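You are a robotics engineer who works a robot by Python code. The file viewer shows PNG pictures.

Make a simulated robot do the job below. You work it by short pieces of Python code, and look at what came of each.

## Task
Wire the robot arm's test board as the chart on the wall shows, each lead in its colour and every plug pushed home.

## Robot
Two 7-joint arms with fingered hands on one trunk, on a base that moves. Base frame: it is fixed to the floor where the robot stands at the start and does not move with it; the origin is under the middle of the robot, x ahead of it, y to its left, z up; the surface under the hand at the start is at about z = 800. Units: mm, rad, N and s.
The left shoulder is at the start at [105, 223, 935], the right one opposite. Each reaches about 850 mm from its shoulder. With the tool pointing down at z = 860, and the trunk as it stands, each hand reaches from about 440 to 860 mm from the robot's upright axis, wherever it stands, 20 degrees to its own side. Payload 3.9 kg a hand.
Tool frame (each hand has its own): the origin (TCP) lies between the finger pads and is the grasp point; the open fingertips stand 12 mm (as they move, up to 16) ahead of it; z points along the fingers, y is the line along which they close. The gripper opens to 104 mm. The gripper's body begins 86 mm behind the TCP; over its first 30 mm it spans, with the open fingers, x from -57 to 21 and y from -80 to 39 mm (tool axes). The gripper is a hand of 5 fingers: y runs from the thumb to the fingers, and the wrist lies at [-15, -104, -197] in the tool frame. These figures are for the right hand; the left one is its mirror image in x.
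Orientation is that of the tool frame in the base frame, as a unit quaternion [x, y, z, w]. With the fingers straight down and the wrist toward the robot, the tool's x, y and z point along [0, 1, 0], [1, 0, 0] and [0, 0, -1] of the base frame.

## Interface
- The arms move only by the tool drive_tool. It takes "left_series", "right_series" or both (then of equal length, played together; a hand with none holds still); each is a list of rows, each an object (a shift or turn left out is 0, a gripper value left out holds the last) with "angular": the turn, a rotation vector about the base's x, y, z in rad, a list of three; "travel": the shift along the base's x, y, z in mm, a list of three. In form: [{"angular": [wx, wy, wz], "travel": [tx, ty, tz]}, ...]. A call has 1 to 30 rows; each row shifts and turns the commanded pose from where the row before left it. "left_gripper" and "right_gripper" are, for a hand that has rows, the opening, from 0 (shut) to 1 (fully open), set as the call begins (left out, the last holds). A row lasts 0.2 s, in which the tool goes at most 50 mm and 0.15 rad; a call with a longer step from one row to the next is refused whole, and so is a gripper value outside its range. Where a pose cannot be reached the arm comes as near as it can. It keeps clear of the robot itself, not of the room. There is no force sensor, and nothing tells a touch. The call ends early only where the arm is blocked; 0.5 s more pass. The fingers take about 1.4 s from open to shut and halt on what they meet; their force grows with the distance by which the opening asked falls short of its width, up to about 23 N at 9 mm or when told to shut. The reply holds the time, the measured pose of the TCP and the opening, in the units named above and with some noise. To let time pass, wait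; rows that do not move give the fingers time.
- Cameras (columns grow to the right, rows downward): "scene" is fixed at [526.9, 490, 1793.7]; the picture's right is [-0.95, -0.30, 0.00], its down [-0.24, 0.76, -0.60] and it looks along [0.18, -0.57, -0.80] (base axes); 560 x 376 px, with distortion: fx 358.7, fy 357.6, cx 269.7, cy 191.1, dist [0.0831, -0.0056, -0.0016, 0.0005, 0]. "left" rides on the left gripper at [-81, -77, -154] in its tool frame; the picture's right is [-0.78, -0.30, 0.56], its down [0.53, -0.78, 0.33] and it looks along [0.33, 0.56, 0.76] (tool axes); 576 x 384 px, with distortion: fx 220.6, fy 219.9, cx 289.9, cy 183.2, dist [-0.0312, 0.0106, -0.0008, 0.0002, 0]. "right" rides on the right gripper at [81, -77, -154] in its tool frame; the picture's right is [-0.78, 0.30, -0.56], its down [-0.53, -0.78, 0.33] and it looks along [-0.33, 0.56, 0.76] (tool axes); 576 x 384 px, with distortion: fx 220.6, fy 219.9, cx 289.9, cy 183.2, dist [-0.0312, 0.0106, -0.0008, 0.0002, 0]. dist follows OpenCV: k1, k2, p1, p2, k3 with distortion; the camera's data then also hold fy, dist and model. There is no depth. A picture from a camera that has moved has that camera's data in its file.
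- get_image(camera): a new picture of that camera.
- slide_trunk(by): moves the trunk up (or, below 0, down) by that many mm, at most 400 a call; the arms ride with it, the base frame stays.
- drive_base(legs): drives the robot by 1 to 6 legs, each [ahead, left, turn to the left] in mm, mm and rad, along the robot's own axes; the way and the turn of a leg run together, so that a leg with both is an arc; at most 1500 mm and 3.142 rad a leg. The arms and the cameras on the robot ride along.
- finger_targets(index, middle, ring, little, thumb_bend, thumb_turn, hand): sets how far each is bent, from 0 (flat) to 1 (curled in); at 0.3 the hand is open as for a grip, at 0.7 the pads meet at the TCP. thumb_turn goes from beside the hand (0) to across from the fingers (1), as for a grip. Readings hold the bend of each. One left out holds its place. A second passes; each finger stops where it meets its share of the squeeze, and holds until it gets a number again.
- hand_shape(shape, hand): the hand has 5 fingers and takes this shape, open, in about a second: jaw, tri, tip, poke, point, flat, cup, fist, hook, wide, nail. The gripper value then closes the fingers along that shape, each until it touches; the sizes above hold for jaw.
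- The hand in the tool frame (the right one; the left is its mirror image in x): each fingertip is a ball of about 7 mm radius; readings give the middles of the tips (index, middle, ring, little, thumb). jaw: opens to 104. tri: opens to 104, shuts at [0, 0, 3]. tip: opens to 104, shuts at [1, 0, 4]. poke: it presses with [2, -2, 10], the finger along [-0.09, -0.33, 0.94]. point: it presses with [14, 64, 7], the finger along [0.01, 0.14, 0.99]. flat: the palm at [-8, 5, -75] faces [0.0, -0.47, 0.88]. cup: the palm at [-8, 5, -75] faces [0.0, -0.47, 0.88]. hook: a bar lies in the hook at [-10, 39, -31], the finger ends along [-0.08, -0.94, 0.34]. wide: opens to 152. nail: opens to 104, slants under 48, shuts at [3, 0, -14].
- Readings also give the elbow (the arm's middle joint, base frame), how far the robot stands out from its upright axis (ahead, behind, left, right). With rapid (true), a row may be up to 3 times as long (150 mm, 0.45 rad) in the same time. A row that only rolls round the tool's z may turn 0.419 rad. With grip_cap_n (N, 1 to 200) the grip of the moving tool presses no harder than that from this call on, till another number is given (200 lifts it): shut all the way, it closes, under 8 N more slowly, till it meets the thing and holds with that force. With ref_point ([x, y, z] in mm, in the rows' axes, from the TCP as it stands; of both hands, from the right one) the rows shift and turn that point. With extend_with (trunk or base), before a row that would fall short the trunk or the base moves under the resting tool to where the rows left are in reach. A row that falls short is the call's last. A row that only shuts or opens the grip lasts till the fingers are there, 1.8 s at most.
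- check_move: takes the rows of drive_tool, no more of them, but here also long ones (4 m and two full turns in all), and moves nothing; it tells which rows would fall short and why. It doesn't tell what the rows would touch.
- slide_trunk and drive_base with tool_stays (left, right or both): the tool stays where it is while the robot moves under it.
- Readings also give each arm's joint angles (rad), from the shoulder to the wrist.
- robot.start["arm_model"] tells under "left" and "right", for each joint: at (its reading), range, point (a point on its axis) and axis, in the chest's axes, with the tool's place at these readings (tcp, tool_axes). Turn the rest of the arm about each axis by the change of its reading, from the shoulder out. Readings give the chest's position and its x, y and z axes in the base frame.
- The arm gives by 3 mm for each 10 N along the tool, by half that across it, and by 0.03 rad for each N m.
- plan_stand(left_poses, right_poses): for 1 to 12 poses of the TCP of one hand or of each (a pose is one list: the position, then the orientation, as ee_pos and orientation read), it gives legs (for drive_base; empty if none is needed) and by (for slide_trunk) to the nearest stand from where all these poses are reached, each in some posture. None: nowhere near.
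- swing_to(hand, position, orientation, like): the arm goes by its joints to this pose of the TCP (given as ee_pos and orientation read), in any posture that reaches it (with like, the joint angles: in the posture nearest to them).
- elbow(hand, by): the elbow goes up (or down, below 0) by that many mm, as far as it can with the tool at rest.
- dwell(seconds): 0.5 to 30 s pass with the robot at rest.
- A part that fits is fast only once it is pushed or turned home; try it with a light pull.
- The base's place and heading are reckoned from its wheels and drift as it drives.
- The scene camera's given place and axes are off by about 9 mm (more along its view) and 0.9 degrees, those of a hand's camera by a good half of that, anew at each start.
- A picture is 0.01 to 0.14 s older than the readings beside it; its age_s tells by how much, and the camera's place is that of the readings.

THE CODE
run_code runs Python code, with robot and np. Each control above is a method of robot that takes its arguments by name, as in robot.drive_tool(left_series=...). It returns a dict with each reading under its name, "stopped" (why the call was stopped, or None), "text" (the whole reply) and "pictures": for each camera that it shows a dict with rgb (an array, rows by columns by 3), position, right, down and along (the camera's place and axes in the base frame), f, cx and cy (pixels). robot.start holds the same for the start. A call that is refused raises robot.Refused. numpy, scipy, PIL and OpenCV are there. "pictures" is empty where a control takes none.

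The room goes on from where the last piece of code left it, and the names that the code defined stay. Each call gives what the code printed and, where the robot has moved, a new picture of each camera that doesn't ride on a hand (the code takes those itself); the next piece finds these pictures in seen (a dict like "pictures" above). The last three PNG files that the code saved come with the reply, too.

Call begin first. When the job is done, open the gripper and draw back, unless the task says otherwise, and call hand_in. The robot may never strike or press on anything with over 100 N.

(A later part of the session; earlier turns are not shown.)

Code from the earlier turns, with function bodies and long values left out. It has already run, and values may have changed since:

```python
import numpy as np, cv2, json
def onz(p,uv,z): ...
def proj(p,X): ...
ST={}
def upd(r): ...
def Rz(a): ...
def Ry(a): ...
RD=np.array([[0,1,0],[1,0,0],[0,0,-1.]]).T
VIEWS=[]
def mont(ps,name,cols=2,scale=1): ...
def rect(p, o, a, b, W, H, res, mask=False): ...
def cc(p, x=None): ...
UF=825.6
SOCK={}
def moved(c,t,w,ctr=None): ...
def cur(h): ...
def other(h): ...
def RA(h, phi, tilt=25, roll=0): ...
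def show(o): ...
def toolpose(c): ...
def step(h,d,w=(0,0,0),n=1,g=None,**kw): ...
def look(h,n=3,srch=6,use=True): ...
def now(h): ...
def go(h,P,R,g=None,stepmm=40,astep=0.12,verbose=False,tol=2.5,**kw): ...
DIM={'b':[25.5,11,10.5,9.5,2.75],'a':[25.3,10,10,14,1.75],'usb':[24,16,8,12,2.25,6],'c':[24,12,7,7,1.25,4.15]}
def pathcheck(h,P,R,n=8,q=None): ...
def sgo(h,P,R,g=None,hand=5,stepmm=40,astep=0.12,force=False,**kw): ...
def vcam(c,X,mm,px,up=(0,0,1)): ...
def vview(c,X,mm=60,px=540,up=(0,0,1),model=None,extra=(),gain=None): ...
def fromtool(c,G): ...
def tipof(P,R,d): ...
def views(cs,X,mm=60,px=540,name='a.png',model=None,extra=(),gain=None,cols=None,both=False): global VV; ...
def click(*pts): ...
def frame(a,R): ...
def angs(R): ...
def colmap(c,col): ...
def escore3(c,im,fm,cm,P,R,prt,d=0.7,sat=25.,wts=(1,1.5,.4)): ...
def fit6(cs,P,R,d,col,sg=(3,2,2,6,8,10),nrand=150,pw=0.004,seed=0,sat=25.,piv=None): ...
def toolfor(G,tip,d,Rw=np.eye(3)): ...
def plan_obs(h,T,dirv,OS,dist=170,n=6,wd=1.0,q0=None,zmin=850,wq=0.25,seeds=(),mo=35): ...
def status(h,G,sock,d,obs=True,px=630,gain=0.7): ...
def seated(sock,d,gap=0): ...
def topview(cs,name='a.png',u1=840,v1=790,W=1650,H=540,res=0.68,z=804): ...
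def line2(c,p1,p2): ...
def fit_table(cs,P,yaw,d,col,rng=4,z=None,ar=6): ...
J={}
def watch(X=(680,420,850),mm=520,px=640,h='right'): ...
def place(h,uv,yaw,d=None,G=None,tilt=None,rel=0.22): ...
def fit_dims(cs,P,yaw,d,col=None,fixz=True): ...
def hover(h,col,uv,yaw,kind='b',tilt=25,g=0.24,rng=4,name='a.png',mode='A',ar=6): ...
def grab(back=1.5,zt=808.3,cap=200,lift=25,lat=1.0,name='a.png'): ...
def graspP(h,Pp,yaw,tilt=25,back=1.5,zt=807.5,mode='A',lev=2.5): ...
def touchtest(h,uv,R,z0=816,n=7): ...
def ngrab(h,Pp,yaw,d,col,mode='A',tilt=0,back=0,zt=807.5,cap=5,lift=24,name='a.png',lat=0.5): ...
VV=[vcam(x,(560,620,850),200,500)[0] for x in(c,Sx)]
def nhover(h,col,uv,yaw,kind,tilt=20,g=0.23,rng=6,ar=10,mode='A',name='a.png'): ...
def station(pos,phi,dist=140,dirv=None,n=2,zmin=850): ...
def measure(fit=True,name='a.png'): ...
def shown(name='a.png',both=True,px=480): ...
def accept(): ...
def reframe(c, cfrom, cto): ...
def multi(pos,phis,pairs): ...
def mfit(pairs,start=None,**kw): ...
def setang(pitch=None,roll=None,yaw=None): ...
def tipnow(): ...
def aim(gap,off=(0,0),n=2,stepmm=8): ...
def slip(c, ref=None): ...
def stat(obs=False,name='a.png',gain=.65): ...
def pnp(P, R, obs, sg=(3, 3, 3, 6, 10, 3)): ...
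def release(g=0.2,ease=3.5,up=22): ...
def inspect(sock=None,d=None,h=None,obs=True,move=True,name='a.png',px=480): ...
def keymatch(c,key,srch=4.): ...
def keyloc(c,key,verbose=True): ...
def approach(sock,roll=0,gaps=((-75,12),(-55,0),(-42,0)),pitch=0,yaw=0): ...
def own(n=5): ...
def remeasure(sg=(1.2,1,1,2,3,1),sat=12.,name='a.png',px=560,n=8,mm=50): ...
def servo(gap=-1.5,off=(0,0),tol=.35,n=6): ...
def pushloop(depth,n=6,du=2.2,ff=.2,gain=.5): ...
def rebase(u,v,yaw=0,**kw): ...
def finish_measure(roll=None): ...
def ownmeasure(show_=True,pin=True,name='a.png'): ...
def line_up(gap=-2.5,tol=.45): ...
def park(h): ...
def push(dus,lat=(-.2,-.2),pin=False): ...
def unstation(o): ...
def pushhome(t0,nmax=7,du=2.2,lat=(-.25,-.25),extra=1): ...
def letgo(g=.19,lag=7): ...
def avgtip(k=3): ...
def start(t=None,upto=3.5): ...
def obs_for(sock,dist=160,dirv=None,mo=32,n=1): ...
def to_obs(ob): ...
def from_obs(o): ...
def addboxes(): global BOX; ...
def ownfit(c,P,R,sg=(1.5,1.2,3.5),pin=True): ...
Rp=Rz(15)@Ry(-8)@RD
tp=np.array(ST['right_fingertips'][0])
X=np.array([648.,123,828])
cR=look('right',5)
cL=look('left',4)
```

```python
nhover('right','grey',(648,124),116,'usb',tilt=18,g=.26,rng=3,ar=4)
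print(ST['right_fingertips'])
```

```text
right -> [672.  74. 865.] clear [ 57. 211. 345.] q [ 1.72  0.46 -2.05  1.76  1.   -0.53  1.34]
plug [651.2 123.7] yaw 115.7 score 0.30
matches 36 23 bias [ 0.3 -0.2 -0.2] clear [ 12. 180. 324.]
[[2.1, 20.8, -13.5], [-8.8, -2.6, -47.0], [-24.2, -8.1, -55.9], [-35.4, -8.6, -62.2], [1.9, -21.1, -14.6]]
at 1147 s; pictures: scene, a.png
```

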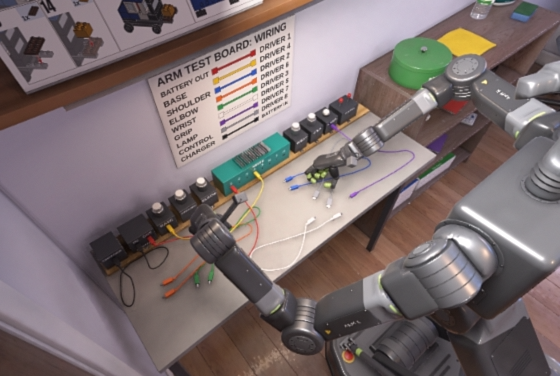

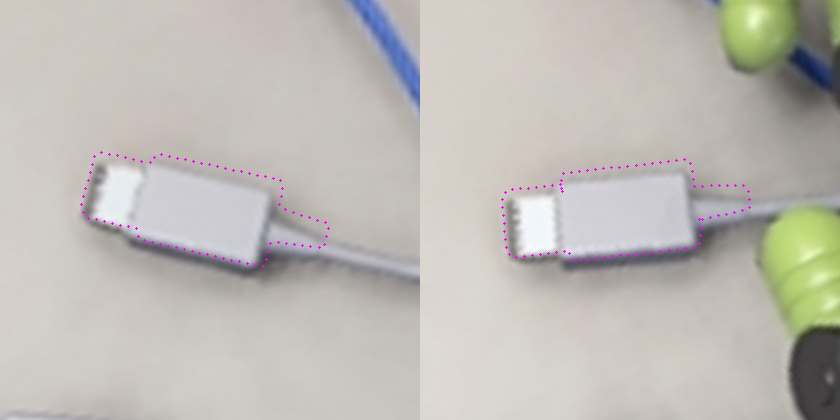

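```python
views(J['cs'],[649,124,804],mm=56,px=800)
```

```text
at 1147 s; pictures: a.png
```

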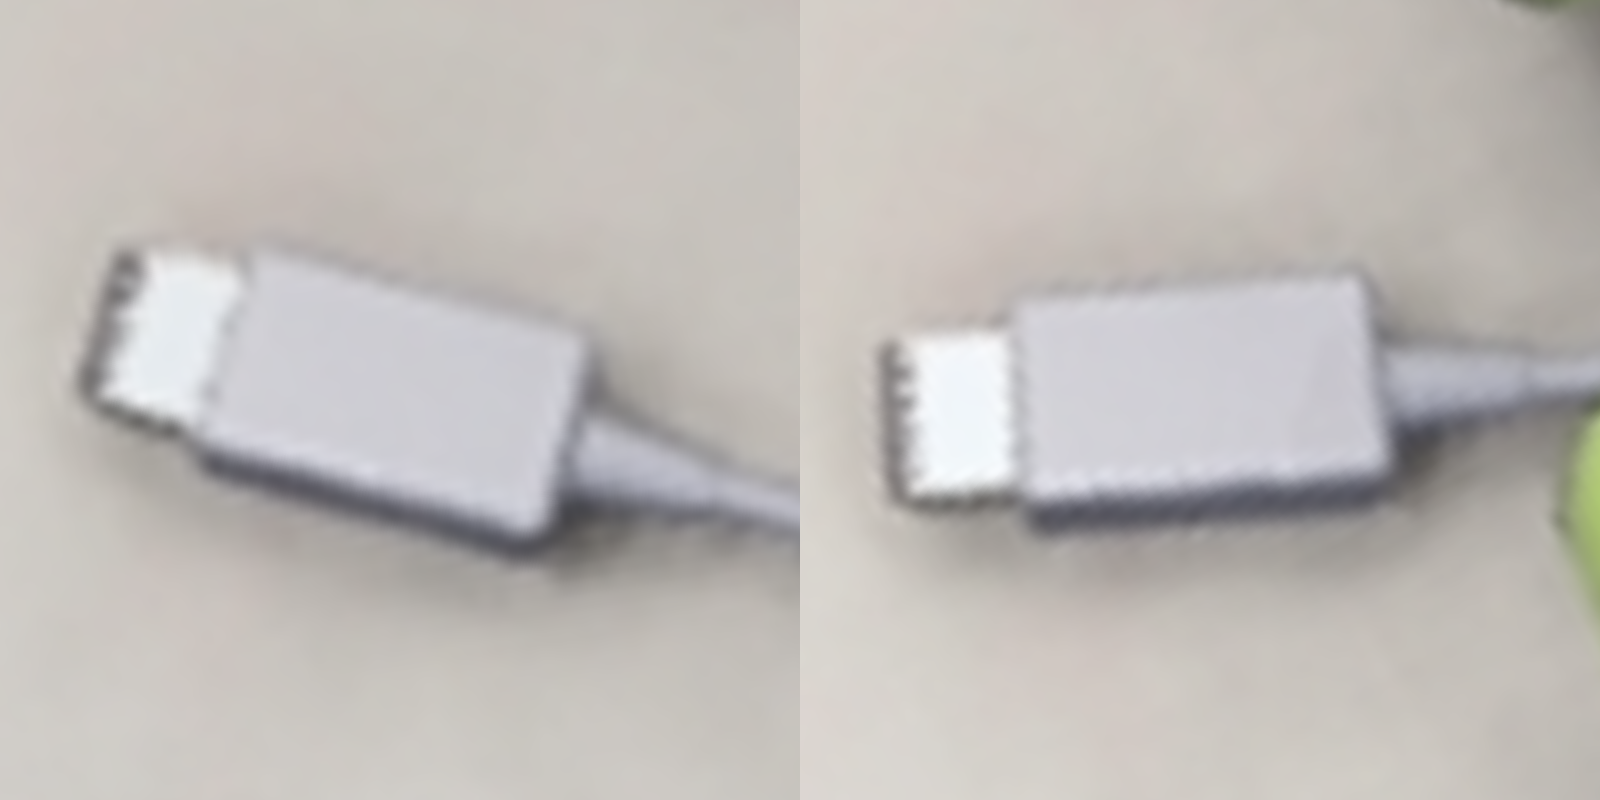

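```python
def corners(k,pts,z):
    X=np.array([onz(VV[k],np.array(p,float)%views.px,z) for p in pts]).reshape(-1,3);print(X.round(1));return X
A=corners(0,[(255,246),(592,335),(550,538),(198,443)],807.6)
B=corners(1,[(1010,292),(1367,270),(1396,475),(1025,500)],807.6)
for X in (A,B):
    a=(X[0]+X[3]-X[1]-X[2])/2;b=(X[0]+X[1]-X[2]-X[3])/2;print(X.mean(0).round(1),np.degrees(np.arctan2(a[1],a[0])),np.linalg.norm(a),np.linalg.norm(b))
C=corners(1,[(880,338),(893,505),(1010,328),(1020,500),(1535,370)],805.5)
print((C-B.mean(0))@Rz(116))
ims=[]
for s in('D8','CONTROL'):
    best=sorted([(np.linalg.norm(p['position']-SOCK[s])/max(.05,(UF-p['position'][0])/np.linalg.norm(p['position']-SOCK[s])),i) for i,p in enumerate(VIEWS[-120:],len(VIEWS)-120) if p['h']!='scene' and (lambda q:10<q[0]<565 and 10<q[1]<375)(proj(p,SOCK[s])[0]) and (SOCK[s]-p['position'])@p['along']>0])
    print(best[:3])
    for _,i in best[:2]: ims.append(rect(cc(VIEWS[i]),SOCK[s]+[0,20,15],[0,-1,0],[0,0,-1],500,375,.08))
mont(ims,'a.png',2)
```

```text
[[650.3 138.3 807.6]
 [660.3 116.  807.6]
 [647.  109.  807.6]
 [636.8 131.8 807.6]]
[[650.9 138.7 807.6]
 [660.8 115.8 807.6]
 [646.9 109.1 807.6]
 [636.7 132.2 807.6]]
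[648.6 123.8 807.6] 114.12418578703189 24.70563266922203 15.010074856640982
[648.8 124.  807.6] 113.52135757664907 25.125963113553233 15.489534235935583
[[645.4 146.5 805.5]
 [634.1 141.  805.5]
 [649.1 138.2 805.5]
 [637.3 132.9 805.5]
 [658.4 102.5 805.5]]
[[ 21.767  -6.778  -2.1  ]
 [ 21.792   5.774  -2.1  ]
 [ 12.65   -6.513  -2.1  ]
 [ 13.116   6.391  -2.1  ]
 [-23.45    0.805  -2.1  ]]
[(np.float64(124.59239591865172), 431), (np.float64(124.71410232492534), 427), (np.float64(124.90421888638762), 429)]
[(np.float64(669.5782038036792), 387), (np.float64(671.090726309984), 477), (np.float64(673.0521450848745), 440)]
at 1147 s; pictures: a.png
```

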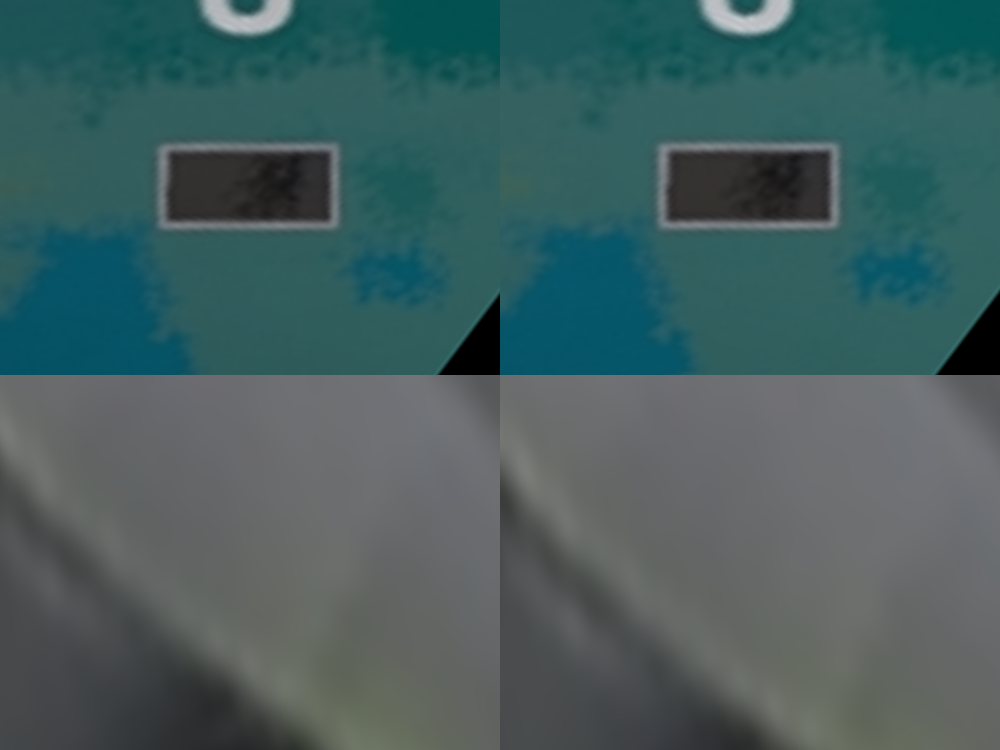

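```python
DIM['usb']=[25,15.5,8,9.4,2.25,6]
ngrab('right',np.array([648.7,123.9,804.]),113.8,DIM['usb'],'grey',tilt=18,back=2.2,zt=807.5)
```

```text
tips [[670.7, 130.5, 809.4], [631.8, 113.5, 812.8]]
width 11.8 [2.1, 12.2, -13.4] [3.2, -14.9, -14.9]
width 11.8 [3.1, 11.5, -12.5] [3.2, -14.9, -14.9]
at 1153 s; pictures: scene, a.png
```

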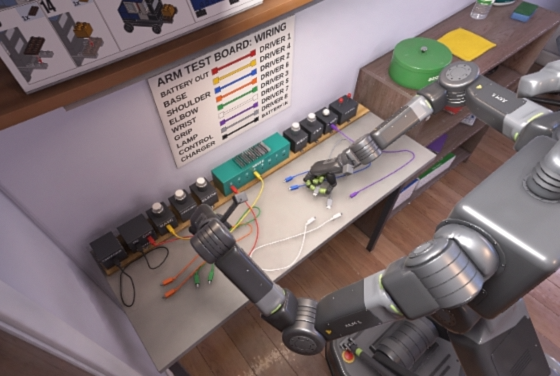

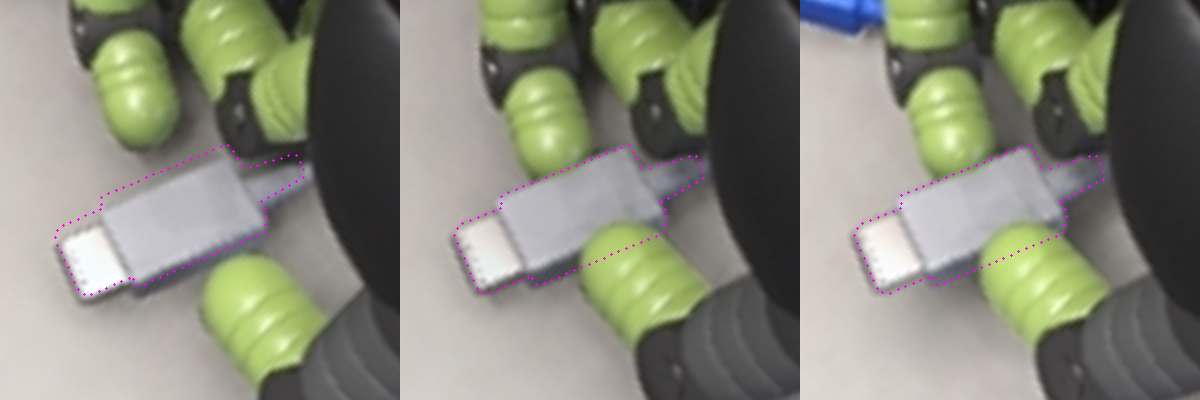

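```python
h='right';ims=[]
for cap in (12,200):
    step(h,[0,0,0],g=0,grip_cap_n=cap);upd(robot.dwell(seconds=1));c=look(h,4);print(ST[h+'_width'],ST[h+'_fingertips'][0],ST[h+'_fingertips'][4])
    ims.append(vview(c,c['Pt']+c['Rt']@[0,0,-12],70,500,model=(*fromtool(c,J['G']),J['d'])))
mont(ims,'a.png',2)
```

```text
10.5 [3.1, 11.5, -12.5] [2.1, -15.4, -15.0]
9.9 [3.1, 11.5, -12.5] [3.2, -15.4, -15.3]
at 1157 s; pictures: scene, a.png
```

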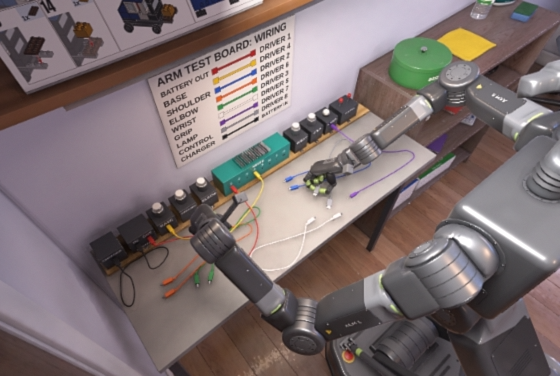

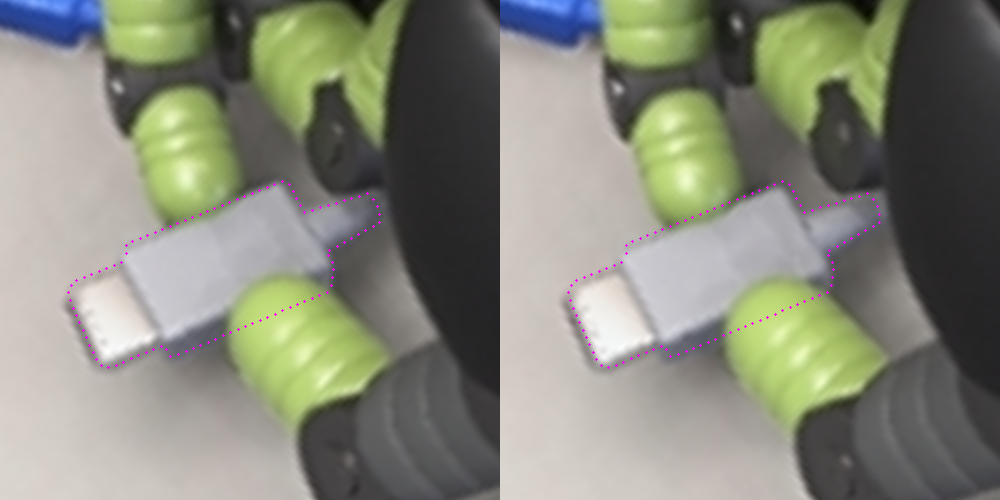

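```python
G=J['G'];R=Rz(85)@G[1].T
step('right',[0,0,45],n=4);sgo('right',np.array([665,-90,900])-R@G[0],R,stepmm=20,astep=.1)
sgo('left',[670,300,980],RA('left',-90,28))
rebase(187,-20)
station((665,-200,890),85,zmin=865)
```

```text
right -> [664. -90. 888.] clear [ 80. 211. 429.] q [ 1.72  0.92 -1.99  2.08  0.75 -0.87  1.72]
left -> [669. 298. 980.] clear [156. 104. 315.] q [ 0.55  0.46  0.1   2.    0.87 -1.74  0.5 ]
reloc [70, 23] shift [0.017 1.51 ] mrad -0.3 med 0.03
base [186.273 -21.516  -0.139]
clear [153. 104. 315.] [ 79. 168. 315.]
right -> [ 667. -199.  879.] clear [ 69. 148. 348.] q [ 1.7   0.99 -2.01  2.06  0.74 -0.8   1.65]
cost 0.1 D 141 env 30 oth 109 q [ 0.56  0.1  -0.71  1.56  0.03 -0.53  0.2 ] P [780. -86. 884.] cam [596. -73. 930.] uv [485.  61.]
left -> [780. -85. 884.] clear [ 31.  66. 109.] q [ 0.57  0.13 -0.72  1.58  0.02 -0.54  0.22]
matches 21 9 width 9.9
fit6 d [-0.4 -0.2 -0.4 -0.5 -3.6 -5.1] scores [0.293 0.293 0.283]
tip [ 668.21 -178.53  891.13] [84.6 -3.5 -5. ]
at 1173 s; pictures: scene, a.png
```

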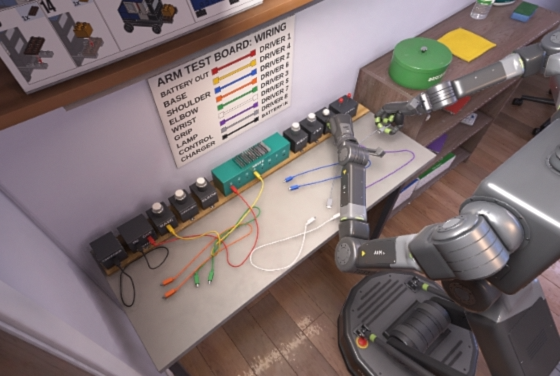

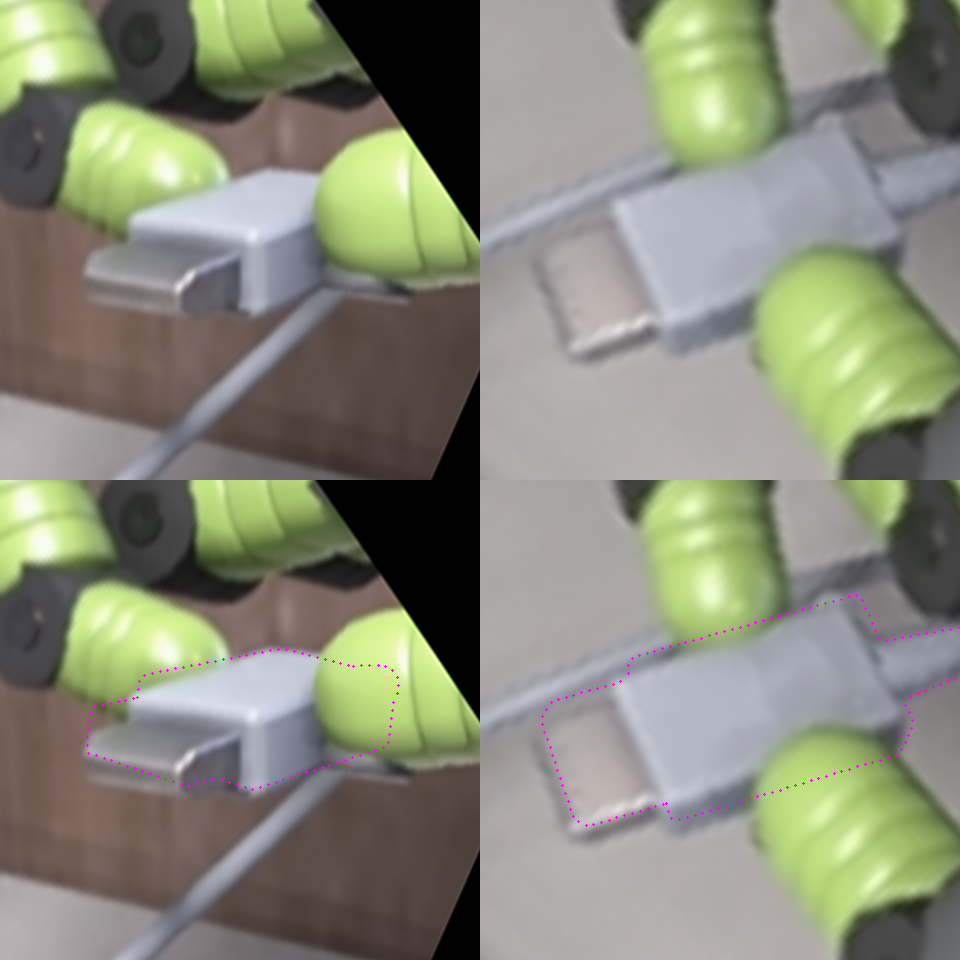

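```python
views([J['cO'],J['cH']],J['Pf']+J['Rf']@[5,0,0],mm=42,px=900,cols=2)
```

```text
at 1173 s; pictures: a.png
```

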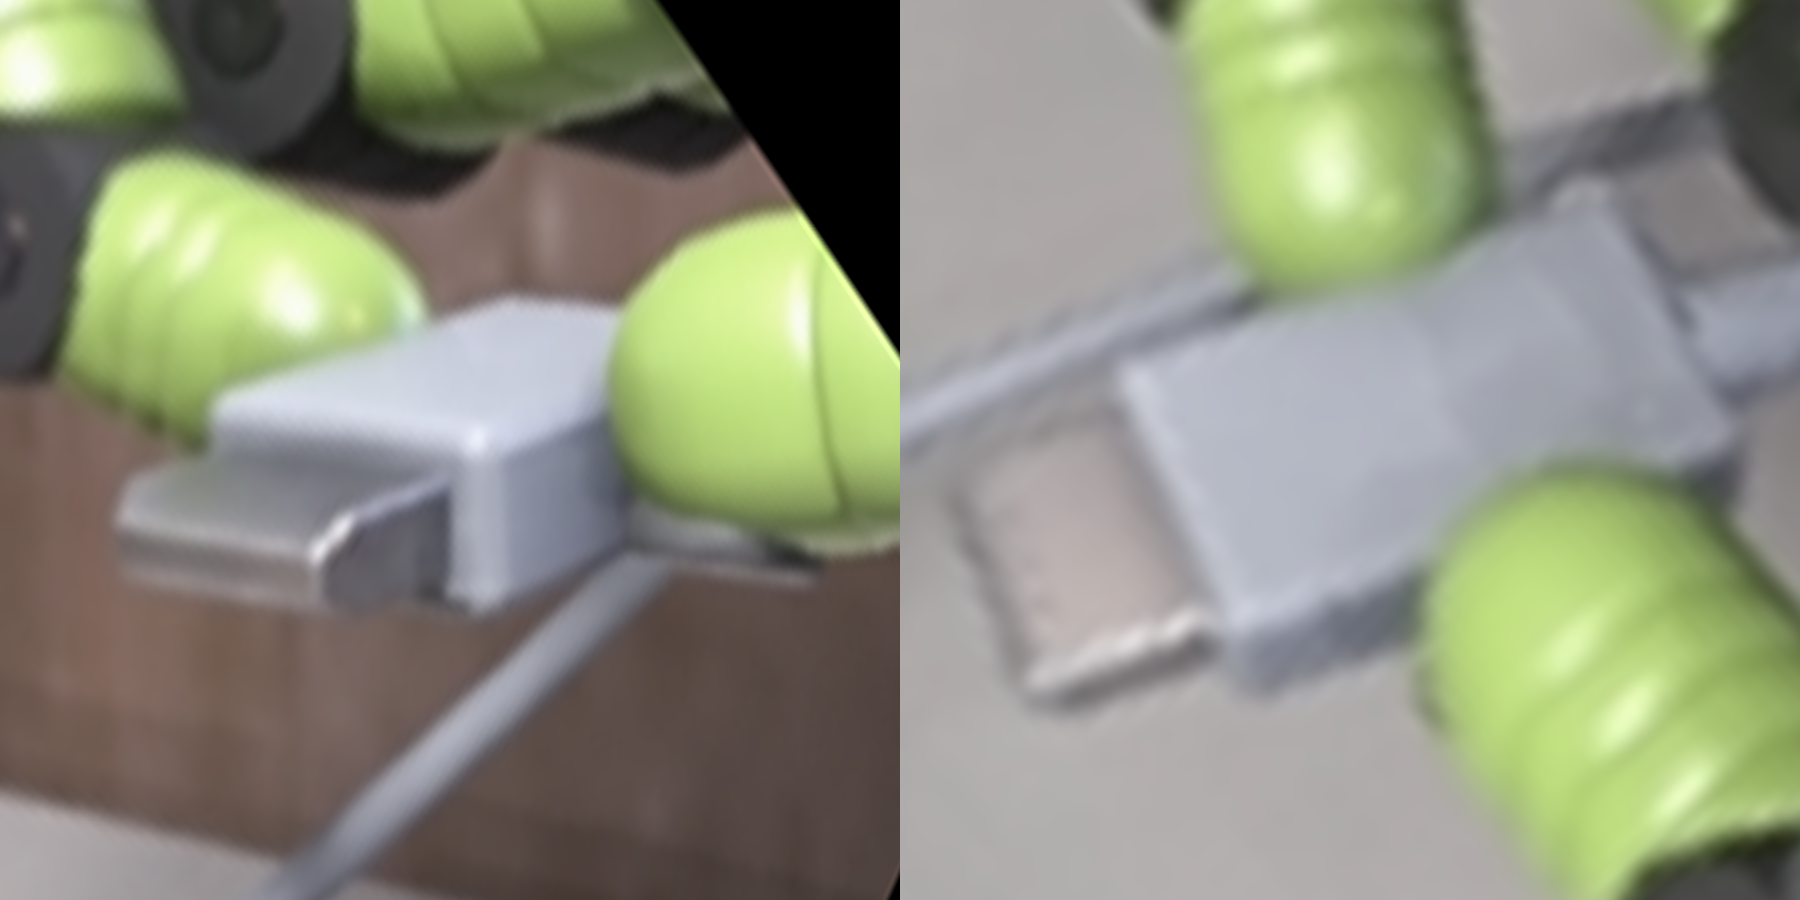

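```python
a,b,c_=12.2,7.4,3.7
UC=dict(ftp=(a,b,c_),ftm=(a,-b,c_),fbp=(a,b,-c_),fbm=(a,-b,-c_),rtp=(-a,b,c_),rtm=(-a,-b,c_),rbp=(-a,b,-c_),rbm=(-a,-b,-c_),sp=(21.9,5.5,0),sm=(21.9,-5.5,0))
obs=[(0,UC['ftp'],(478,440)),(0,UC['ftm'],(218,410)),(0,UC['fbp'],(482,600)),(0,UC['rtm'],(515,299)),(0,UC['sp'],(316,567)),(0,UC['sm'],(120,540)),
(1,UC['ftm'],(1125,372)),(1,UC['ftp'],(1238,622)),(1,UC['fbp'],(1255,688)),(1,UC['rtp'],(1738,428)),(1,UC['rtm'],(1600,205)),(1,UC['sp'],(1030,703)),(1,UC['sm'],(950,490))]
J['Pf'],J['Rf']=pnp(J['Pf'],J['Rf'],obs,sg=(5,5,5,10,10,10));print(angs(J['Rf']),tipof(J['Pf'],J['Rf'],J['d']));shown(both=False,px=800)
```

```text
pnp [1.3 0.5 0.  2.1 4.2 8.6] res px [  8.  -4.  -1.  -2.  14.   1.  -3.   6.   5.   5.  -3.   4.  -1. -15.  -3.  -2. -11.   5.  -3.  11.   8. -17.  -5.  -8.  -1.   8.]
[86.4  0.9  3.5] [ 667.182 -177.128  889.499]
at 1173 s; pictures: a.png
```

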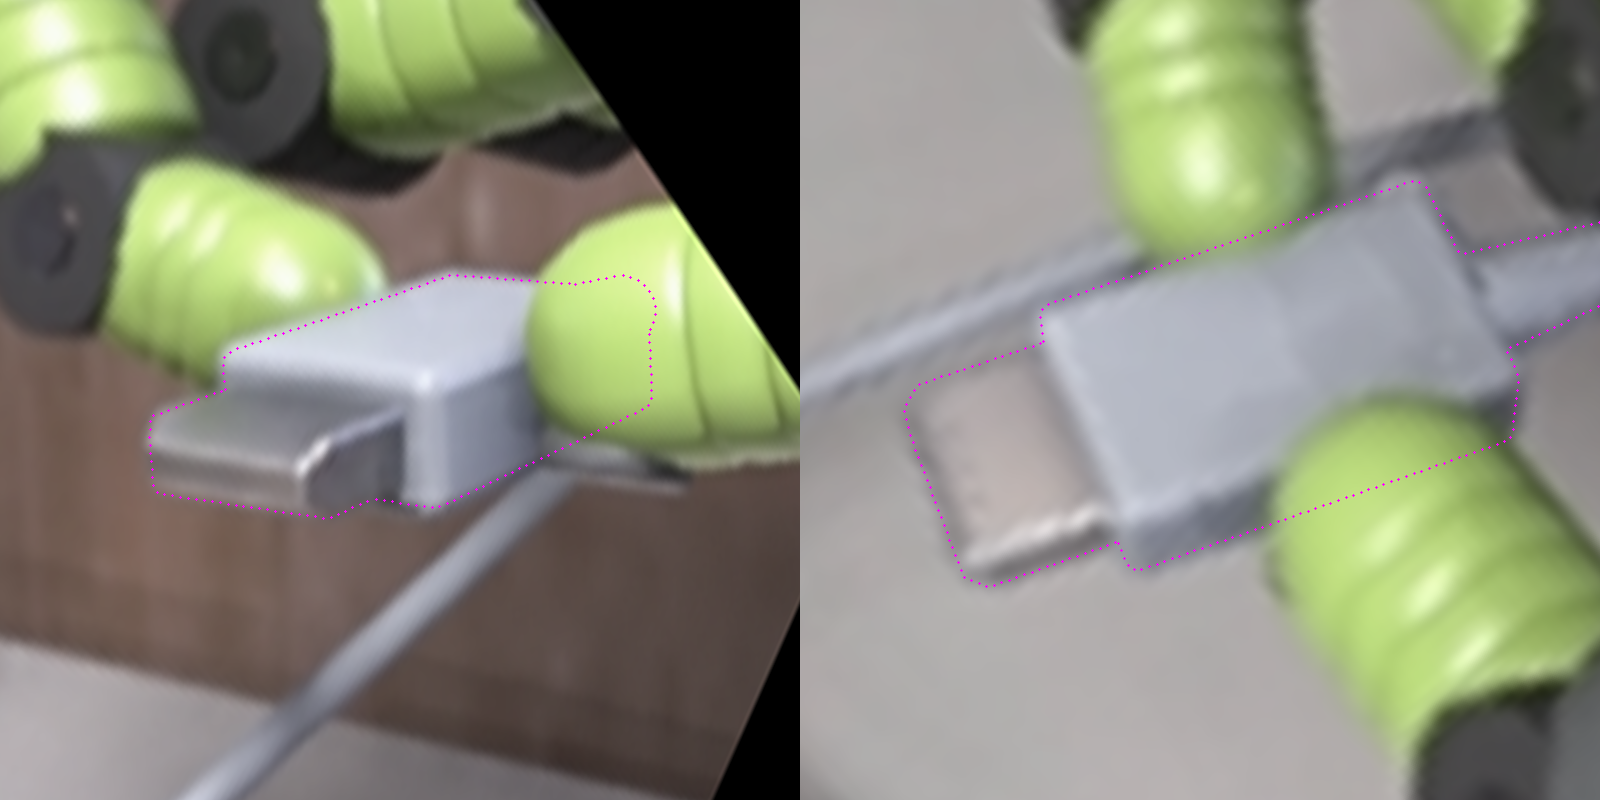

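```python
accept();GG=J['G']
p,R=now('left');sgo('left',[740,40,960],R)
ob=obs_for('CONTROL')
approach('CONTROL')
to_obs(ob)
aim(-8)
def both(px=700,mm=50,name='a.png',model=True,n=6,gain=.8):
    h=J['h'];cO=look(other(h),n);cH=own(n);P,R=fromtool(cH,J['G']);s=SOCK[J['sock']];J.update(cO=cO,cH=cH,Pf=P,Rf=R)
    tp=cH['tips'][[0,4]]@cH['Rt'].T+cH['Pt']
    print('matches',cO['nm'],cH['nm'],'tip-sock',(tipof(P,R,J['d'])-s).round(2),angs(R),'w',ST[h+'_width'],'tips u',(tp[:,0]-UF).round(1))
    views([cO,cH],s+[-12,0,0],mm=mm,px=px,model=(P,R,J['d'],(255,0,255)) if model else None,extra=[s],gain=gain,name=name)
both()
```

```text
left -> [740.  40. 960.] clear [102. 106. 178.] q [ 0.56  0.52 -0.63  1.99  0.34 -0.69  0.23]
cost 9.4 D 259 env 28 oth 29 q [ 1.06  0.29 -1.11  1.03  0.1   0.27  0.3 ] P [891. -53. 961.] cam [718.  15. 922.] uv [518.  88.]
{'ik': np.float64(0.0), 'hand': np.float64(27.58), 'arm': np.float64(96.07), 'oth': np.float64(172.62), 'q': array([ 1.11,  0.31, -1.23,  1.03,  0.41,  0.28,  0.08])}
right -> [ 727. -214.  846.] clear [ 37. 138.  80.] q [ 1.44  0.41 -1.75  1.53  0.87 -1.86  2.83]
gap -75 matches 9 bias None
gap -55 matches 5 bias None
gap -42 matches 0 bias None
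left -> [861.  57. 990.] clear [ 59. 148. 127.] q [ 1.17  0.66 -1.34  1.34  0.59  0.31  0.06]
left -> [891. -54. 961.] clear [ 28. 113.  45.] q [ 1.13  0.31 -1.28  1.04  0.55  0.29 -0.02]
tip [-7.9 -0.1  0.6]
keyloc: too few 2
matches 16 0 tip-sock [-7.88 -0.14  0.6 ] [-0.   0.3  0.2] w 9.5 tips u [-31.8 -32. ]
at 1188 s; pictures: scene, a.png
```

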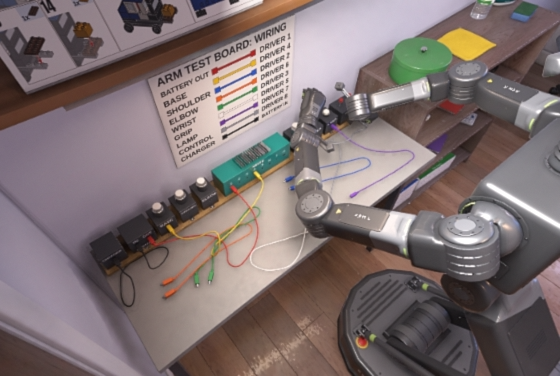

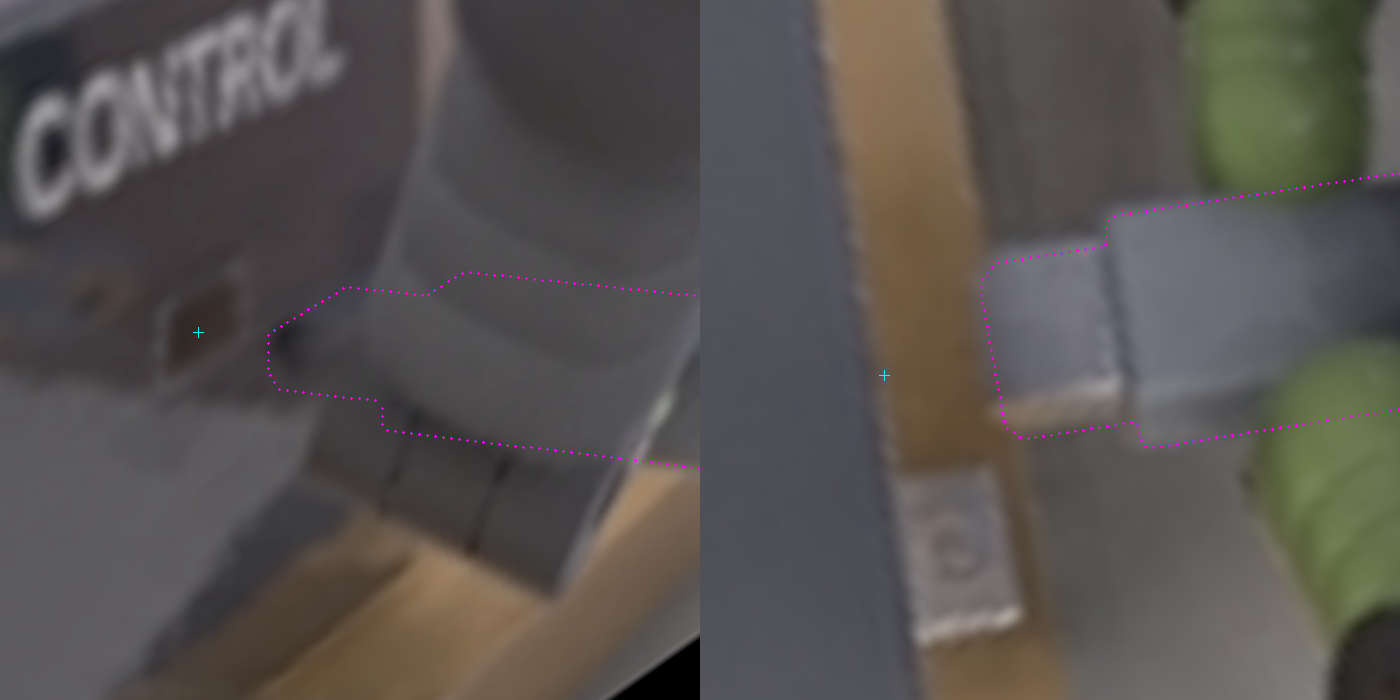

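```python
h='right';OS=np.concatenate([cur(h),cur(h)+[18,0,0,0]])
for dist,dv in ((280,[-.16,.97,.18]),(330,[-.14,.97,.18])):
    obs_=plan_obs('left',SOCK['CONTROL']+[-6,0,0],dv,OS,dist=dist,n=3,wd=2.5,zmin=860,wq=.3,mo=30)
    for o in obs_[:2]: show(o)
```

```text
cost 0.1 D 290 env 30 oth 30 q [ 1.26  0.25 -1.45  0.7   0.3   0.89 -0.06] P [884. -51. 997.] cam [771.  69. 900.] uv [484.  61.]
cost 1.6 D 313 env 29 oth 29 q [ 0.91  0.13 -0.55  1.01  1.7  -0.75 -2.65] P [886. -45. 950.] cam [767.  93. 893.] uv [322.  62.]
cost 0.0 D 330 env 32 oth 32 q [ 1.36  0.38 -1.61  0.97  0.15  0.58 -0.21] P [881. -34. 971.] cam [773. 109. 905.] uv [355.  61.]
cost 0.4 D 333 env 30 oth 30 q [ 1.    0.27 -0.82  1.09  1.78 -0.61 -2.64] P [885. -34. 952.] cam [771. 112. 906.] uv [295.  68.]
at 1188 s; pictures: none, as the robot has not moved
```

```python
ob=plan_obs('left',SOCK['CONTROL']+[-6,0,0],[-.16,.97,.18],OS,dist=275,n=1,wd=2.5,zmin=860,wq=.3,mo=30)[0];show(ob)
sgo('left',ob['P']+[0,25,15],ob['R'],astep=.08);sgo('left',ob['P'],ob['R']);upd(robot.dwell(seconds=.5));both()
```

```text
cost 0.2 D 288 env 30 oth 30 q [ 1.26  0.25 -1.45  0.7   0.31  0.89 -0.06] P [884. -51. 999.] cam [770.  67. 901.] uv [490.  61.]
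left -> [ 883.  -27. 1016.] clear [31. 94. 59.] q [ 1.28  0.32 -1.44  0.78  0.3   0.88 -0.04]
left -> [885. -51. 998.] clear [29. 83. 36.] q [ 1.26  0.24 -1.44  0.69  0.3   0.9  -0.06]
keyloc: too few 2
matches 13 0 tip-sock [-7.9   0.96  0.06] [0.  0.3 0.2] w 9.4 tips u [-31.8 -32.9]
at 1193 s; pictures: scene, a.png
```

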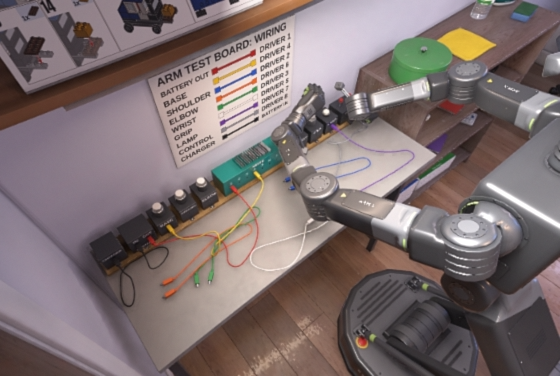

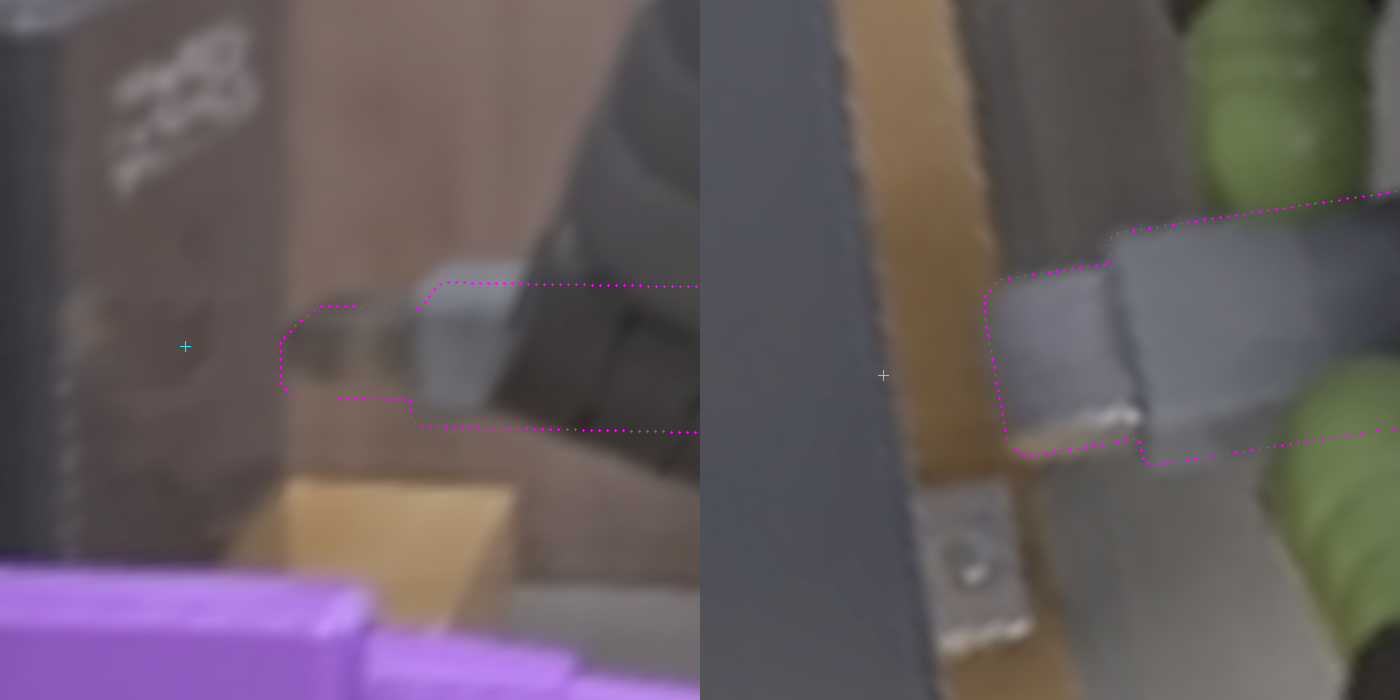

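```python
def enh(c,X,mm,px,extra=(),lines=(),lo=2,hi=98):
    im=vview(c,X,mm,px).astype(np.float32);g=im.mean(2);a,b=np.percentile(g[px//4:3*px//4,px//4:3*px//4],[lo,hi]);im=np.clip((im-a)/(b-a)*220+15,0,255).astype(np.uint8).copy();v=vcam(c,X,mm,px)[0]
    for L in lines:
        q=proj(v,np.array(L))
        for p0,p1 in zip(q[:-1],q[1:]):
            for t in np.linspace(0,1,max(2,int(np.linalg.norm(p1-p0)/9))): cv2.circle(im,tuple(np.round(p0+(p1-p0)*t).astype(int)),1,(0,255,255),-1)
    return im
s=SOCK['CONTROL'];rim=[s+[0,a*6.85,b*3.1] for a,b in((1,1),(1,-1),(-1,-1),(-1,1),(1,1))]
c=look('left',16);print(c['nm'],c['dt'],c['dw'])
mont([enh(c,s,30,600),enh(c,s,30,600,lines=[rim]),vview(c,SOCK['LAMP']+[-14,0,0],50,600,model=(seated('LAMP',DIM['a']),np.eye(3),DIM['a'],(255,255,0)))],'a.png',3)
```

```text
13 [-0.432  0.265 -0.613] [ 0.001 -0.001  0.002]
at 1193 s; pictures: a.png
```

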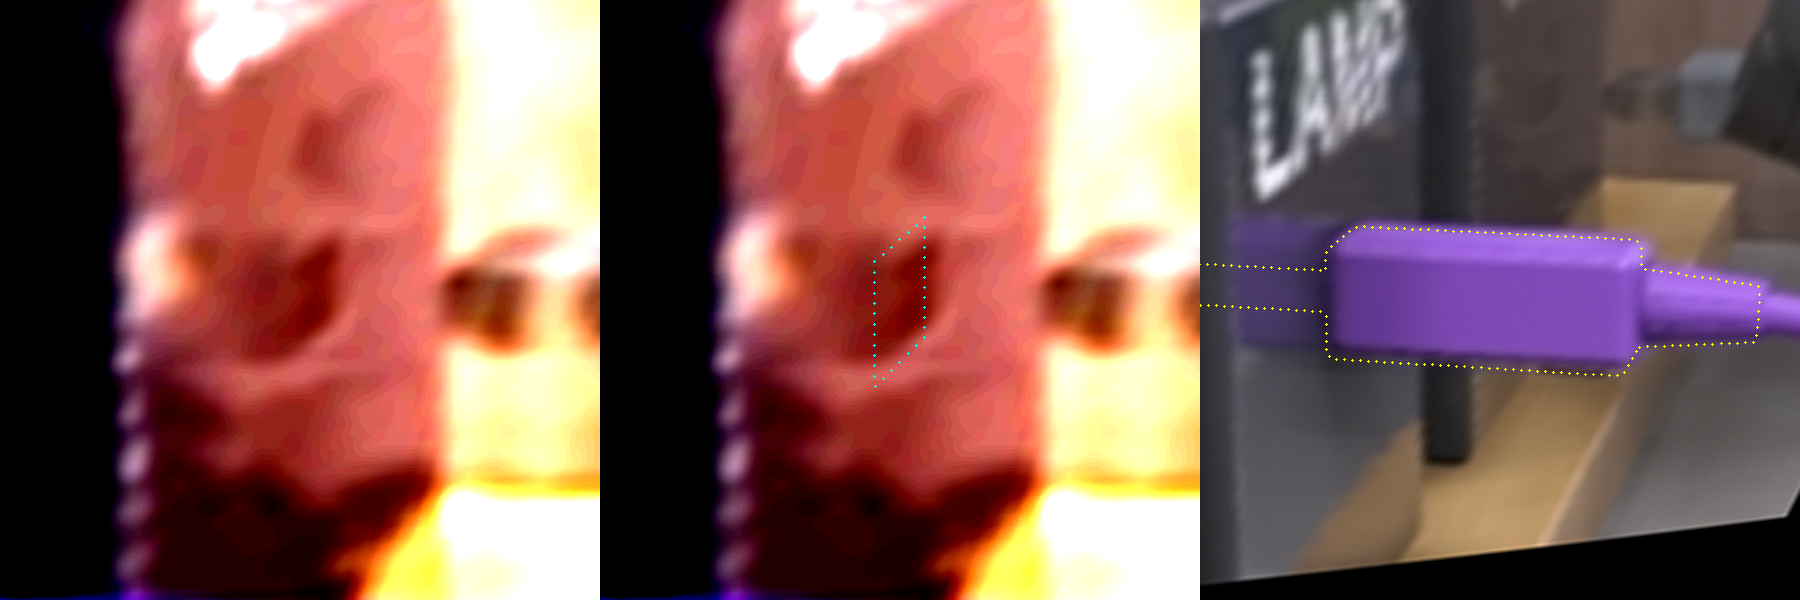

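```python
c=J['cH'];c=moved(c,np.array([0,0,1.3]),np.zeros(3));c['Pt'],c['Rt']=toolpose(c)
im1=rect(c,[840,-190,815.5],[0,-1,0],[-1,0,0],600,600,.075)
im2=rect(c,[900,-150,874.5],[0,-1,0],[-1,0,0],600,600,.2)
for im,res,u1,v1,st in((im1,.075,840,-190,5),(im2,.2,900,-150,10)):
    for k in range(0,600):
        if k*st/res>=600: break
        x=int(k*st/res);cv2.line(im,(x,0),(x,10),(255,255,0),1);cv2.putText(im,str(v1-k*st),(x,22),0,.35,(255,255,0),1);cv2.line(im,(0,x),(10,x),(255,255,0),1);cv2.putText(im,str(u1-k*st),(10,x+4),0,.35,(255,255,0),1)
# earlier well-located views of the same bracket
best=[]
for p in VIEWS:
    if p['h']=='scene': continue
    X=np.array([817,-211.5,815.5]);q=proj(p,X)[0];D=np.linalg.norm(p['position']-X)
    if 20<q[0]<555 and 20<q[1]<365 and (X-p['position'])@p['along']>0 and p['position'][0]<800: best.append((round(D),p['i']))
print(sorted(best)[:12])
mont([im1,im2],'a.png',2)
```

```text
[(206, 511), (210, 510), (224, 509), (276, 67), (284, 28), (286, 507), (290, 66), (293, 514), (293, 516), (301, 29), (328, 27), (328, 508)]
at 1193 s; pictures: a.png
```

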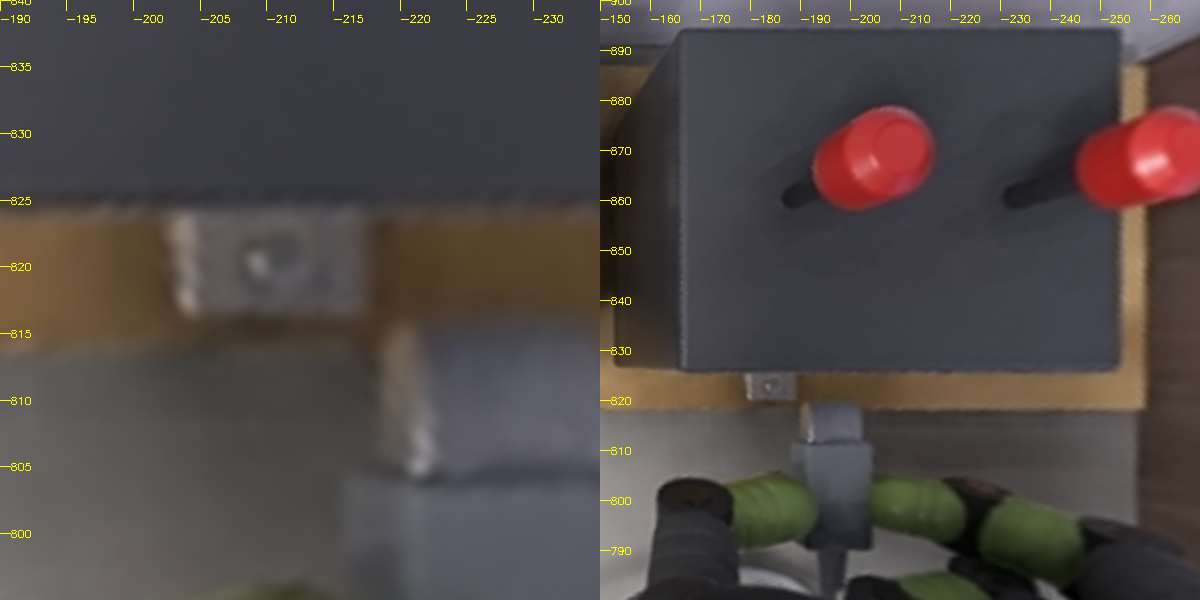

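```python
ims=[]
for i in (510,511,509,67,28,512):
    p=VIEWS[i];c_=cc(p);print(i,p['h'],c_['position'].round(),p['base'])
    im=rect(c_,[UF,-160,880],[0,-1,0],[0,0,-1],660,450,.16).astype(np.float32);im=np.clip((im/255)**.6*330-30,0,255).astype(np.uint8)
    for v in range(-160,-265,-10):
        x=int((-160-v)/.16);cv2.line(im,(x,0),(x,10),(255,255,0),1);cv2.putText(im,str(v),(x,22),0,.35,(255,255,0),1)
    ims.append(im)
mont(ims,'a.png',3)
```

```text
510 right [ 782. -124. 1011.] [144.4, -118.6, -0.57]
511 right [ 793. -124. 1009.] [144.4, -118.6, -0.57]
509 right [ 761. -124. 1022.] [144.4, -118.6, -0.57]
67 right [ 780.  -34. 1033.] [171.6, -70.5, -0.574]
28 right [ 636. -136. 1030.] [249.3, 68.3, -0.57]
512 left [719.  12. 918.] [144.4, -118.6, -0.57]
at 1193 s; pictures: a.png
```

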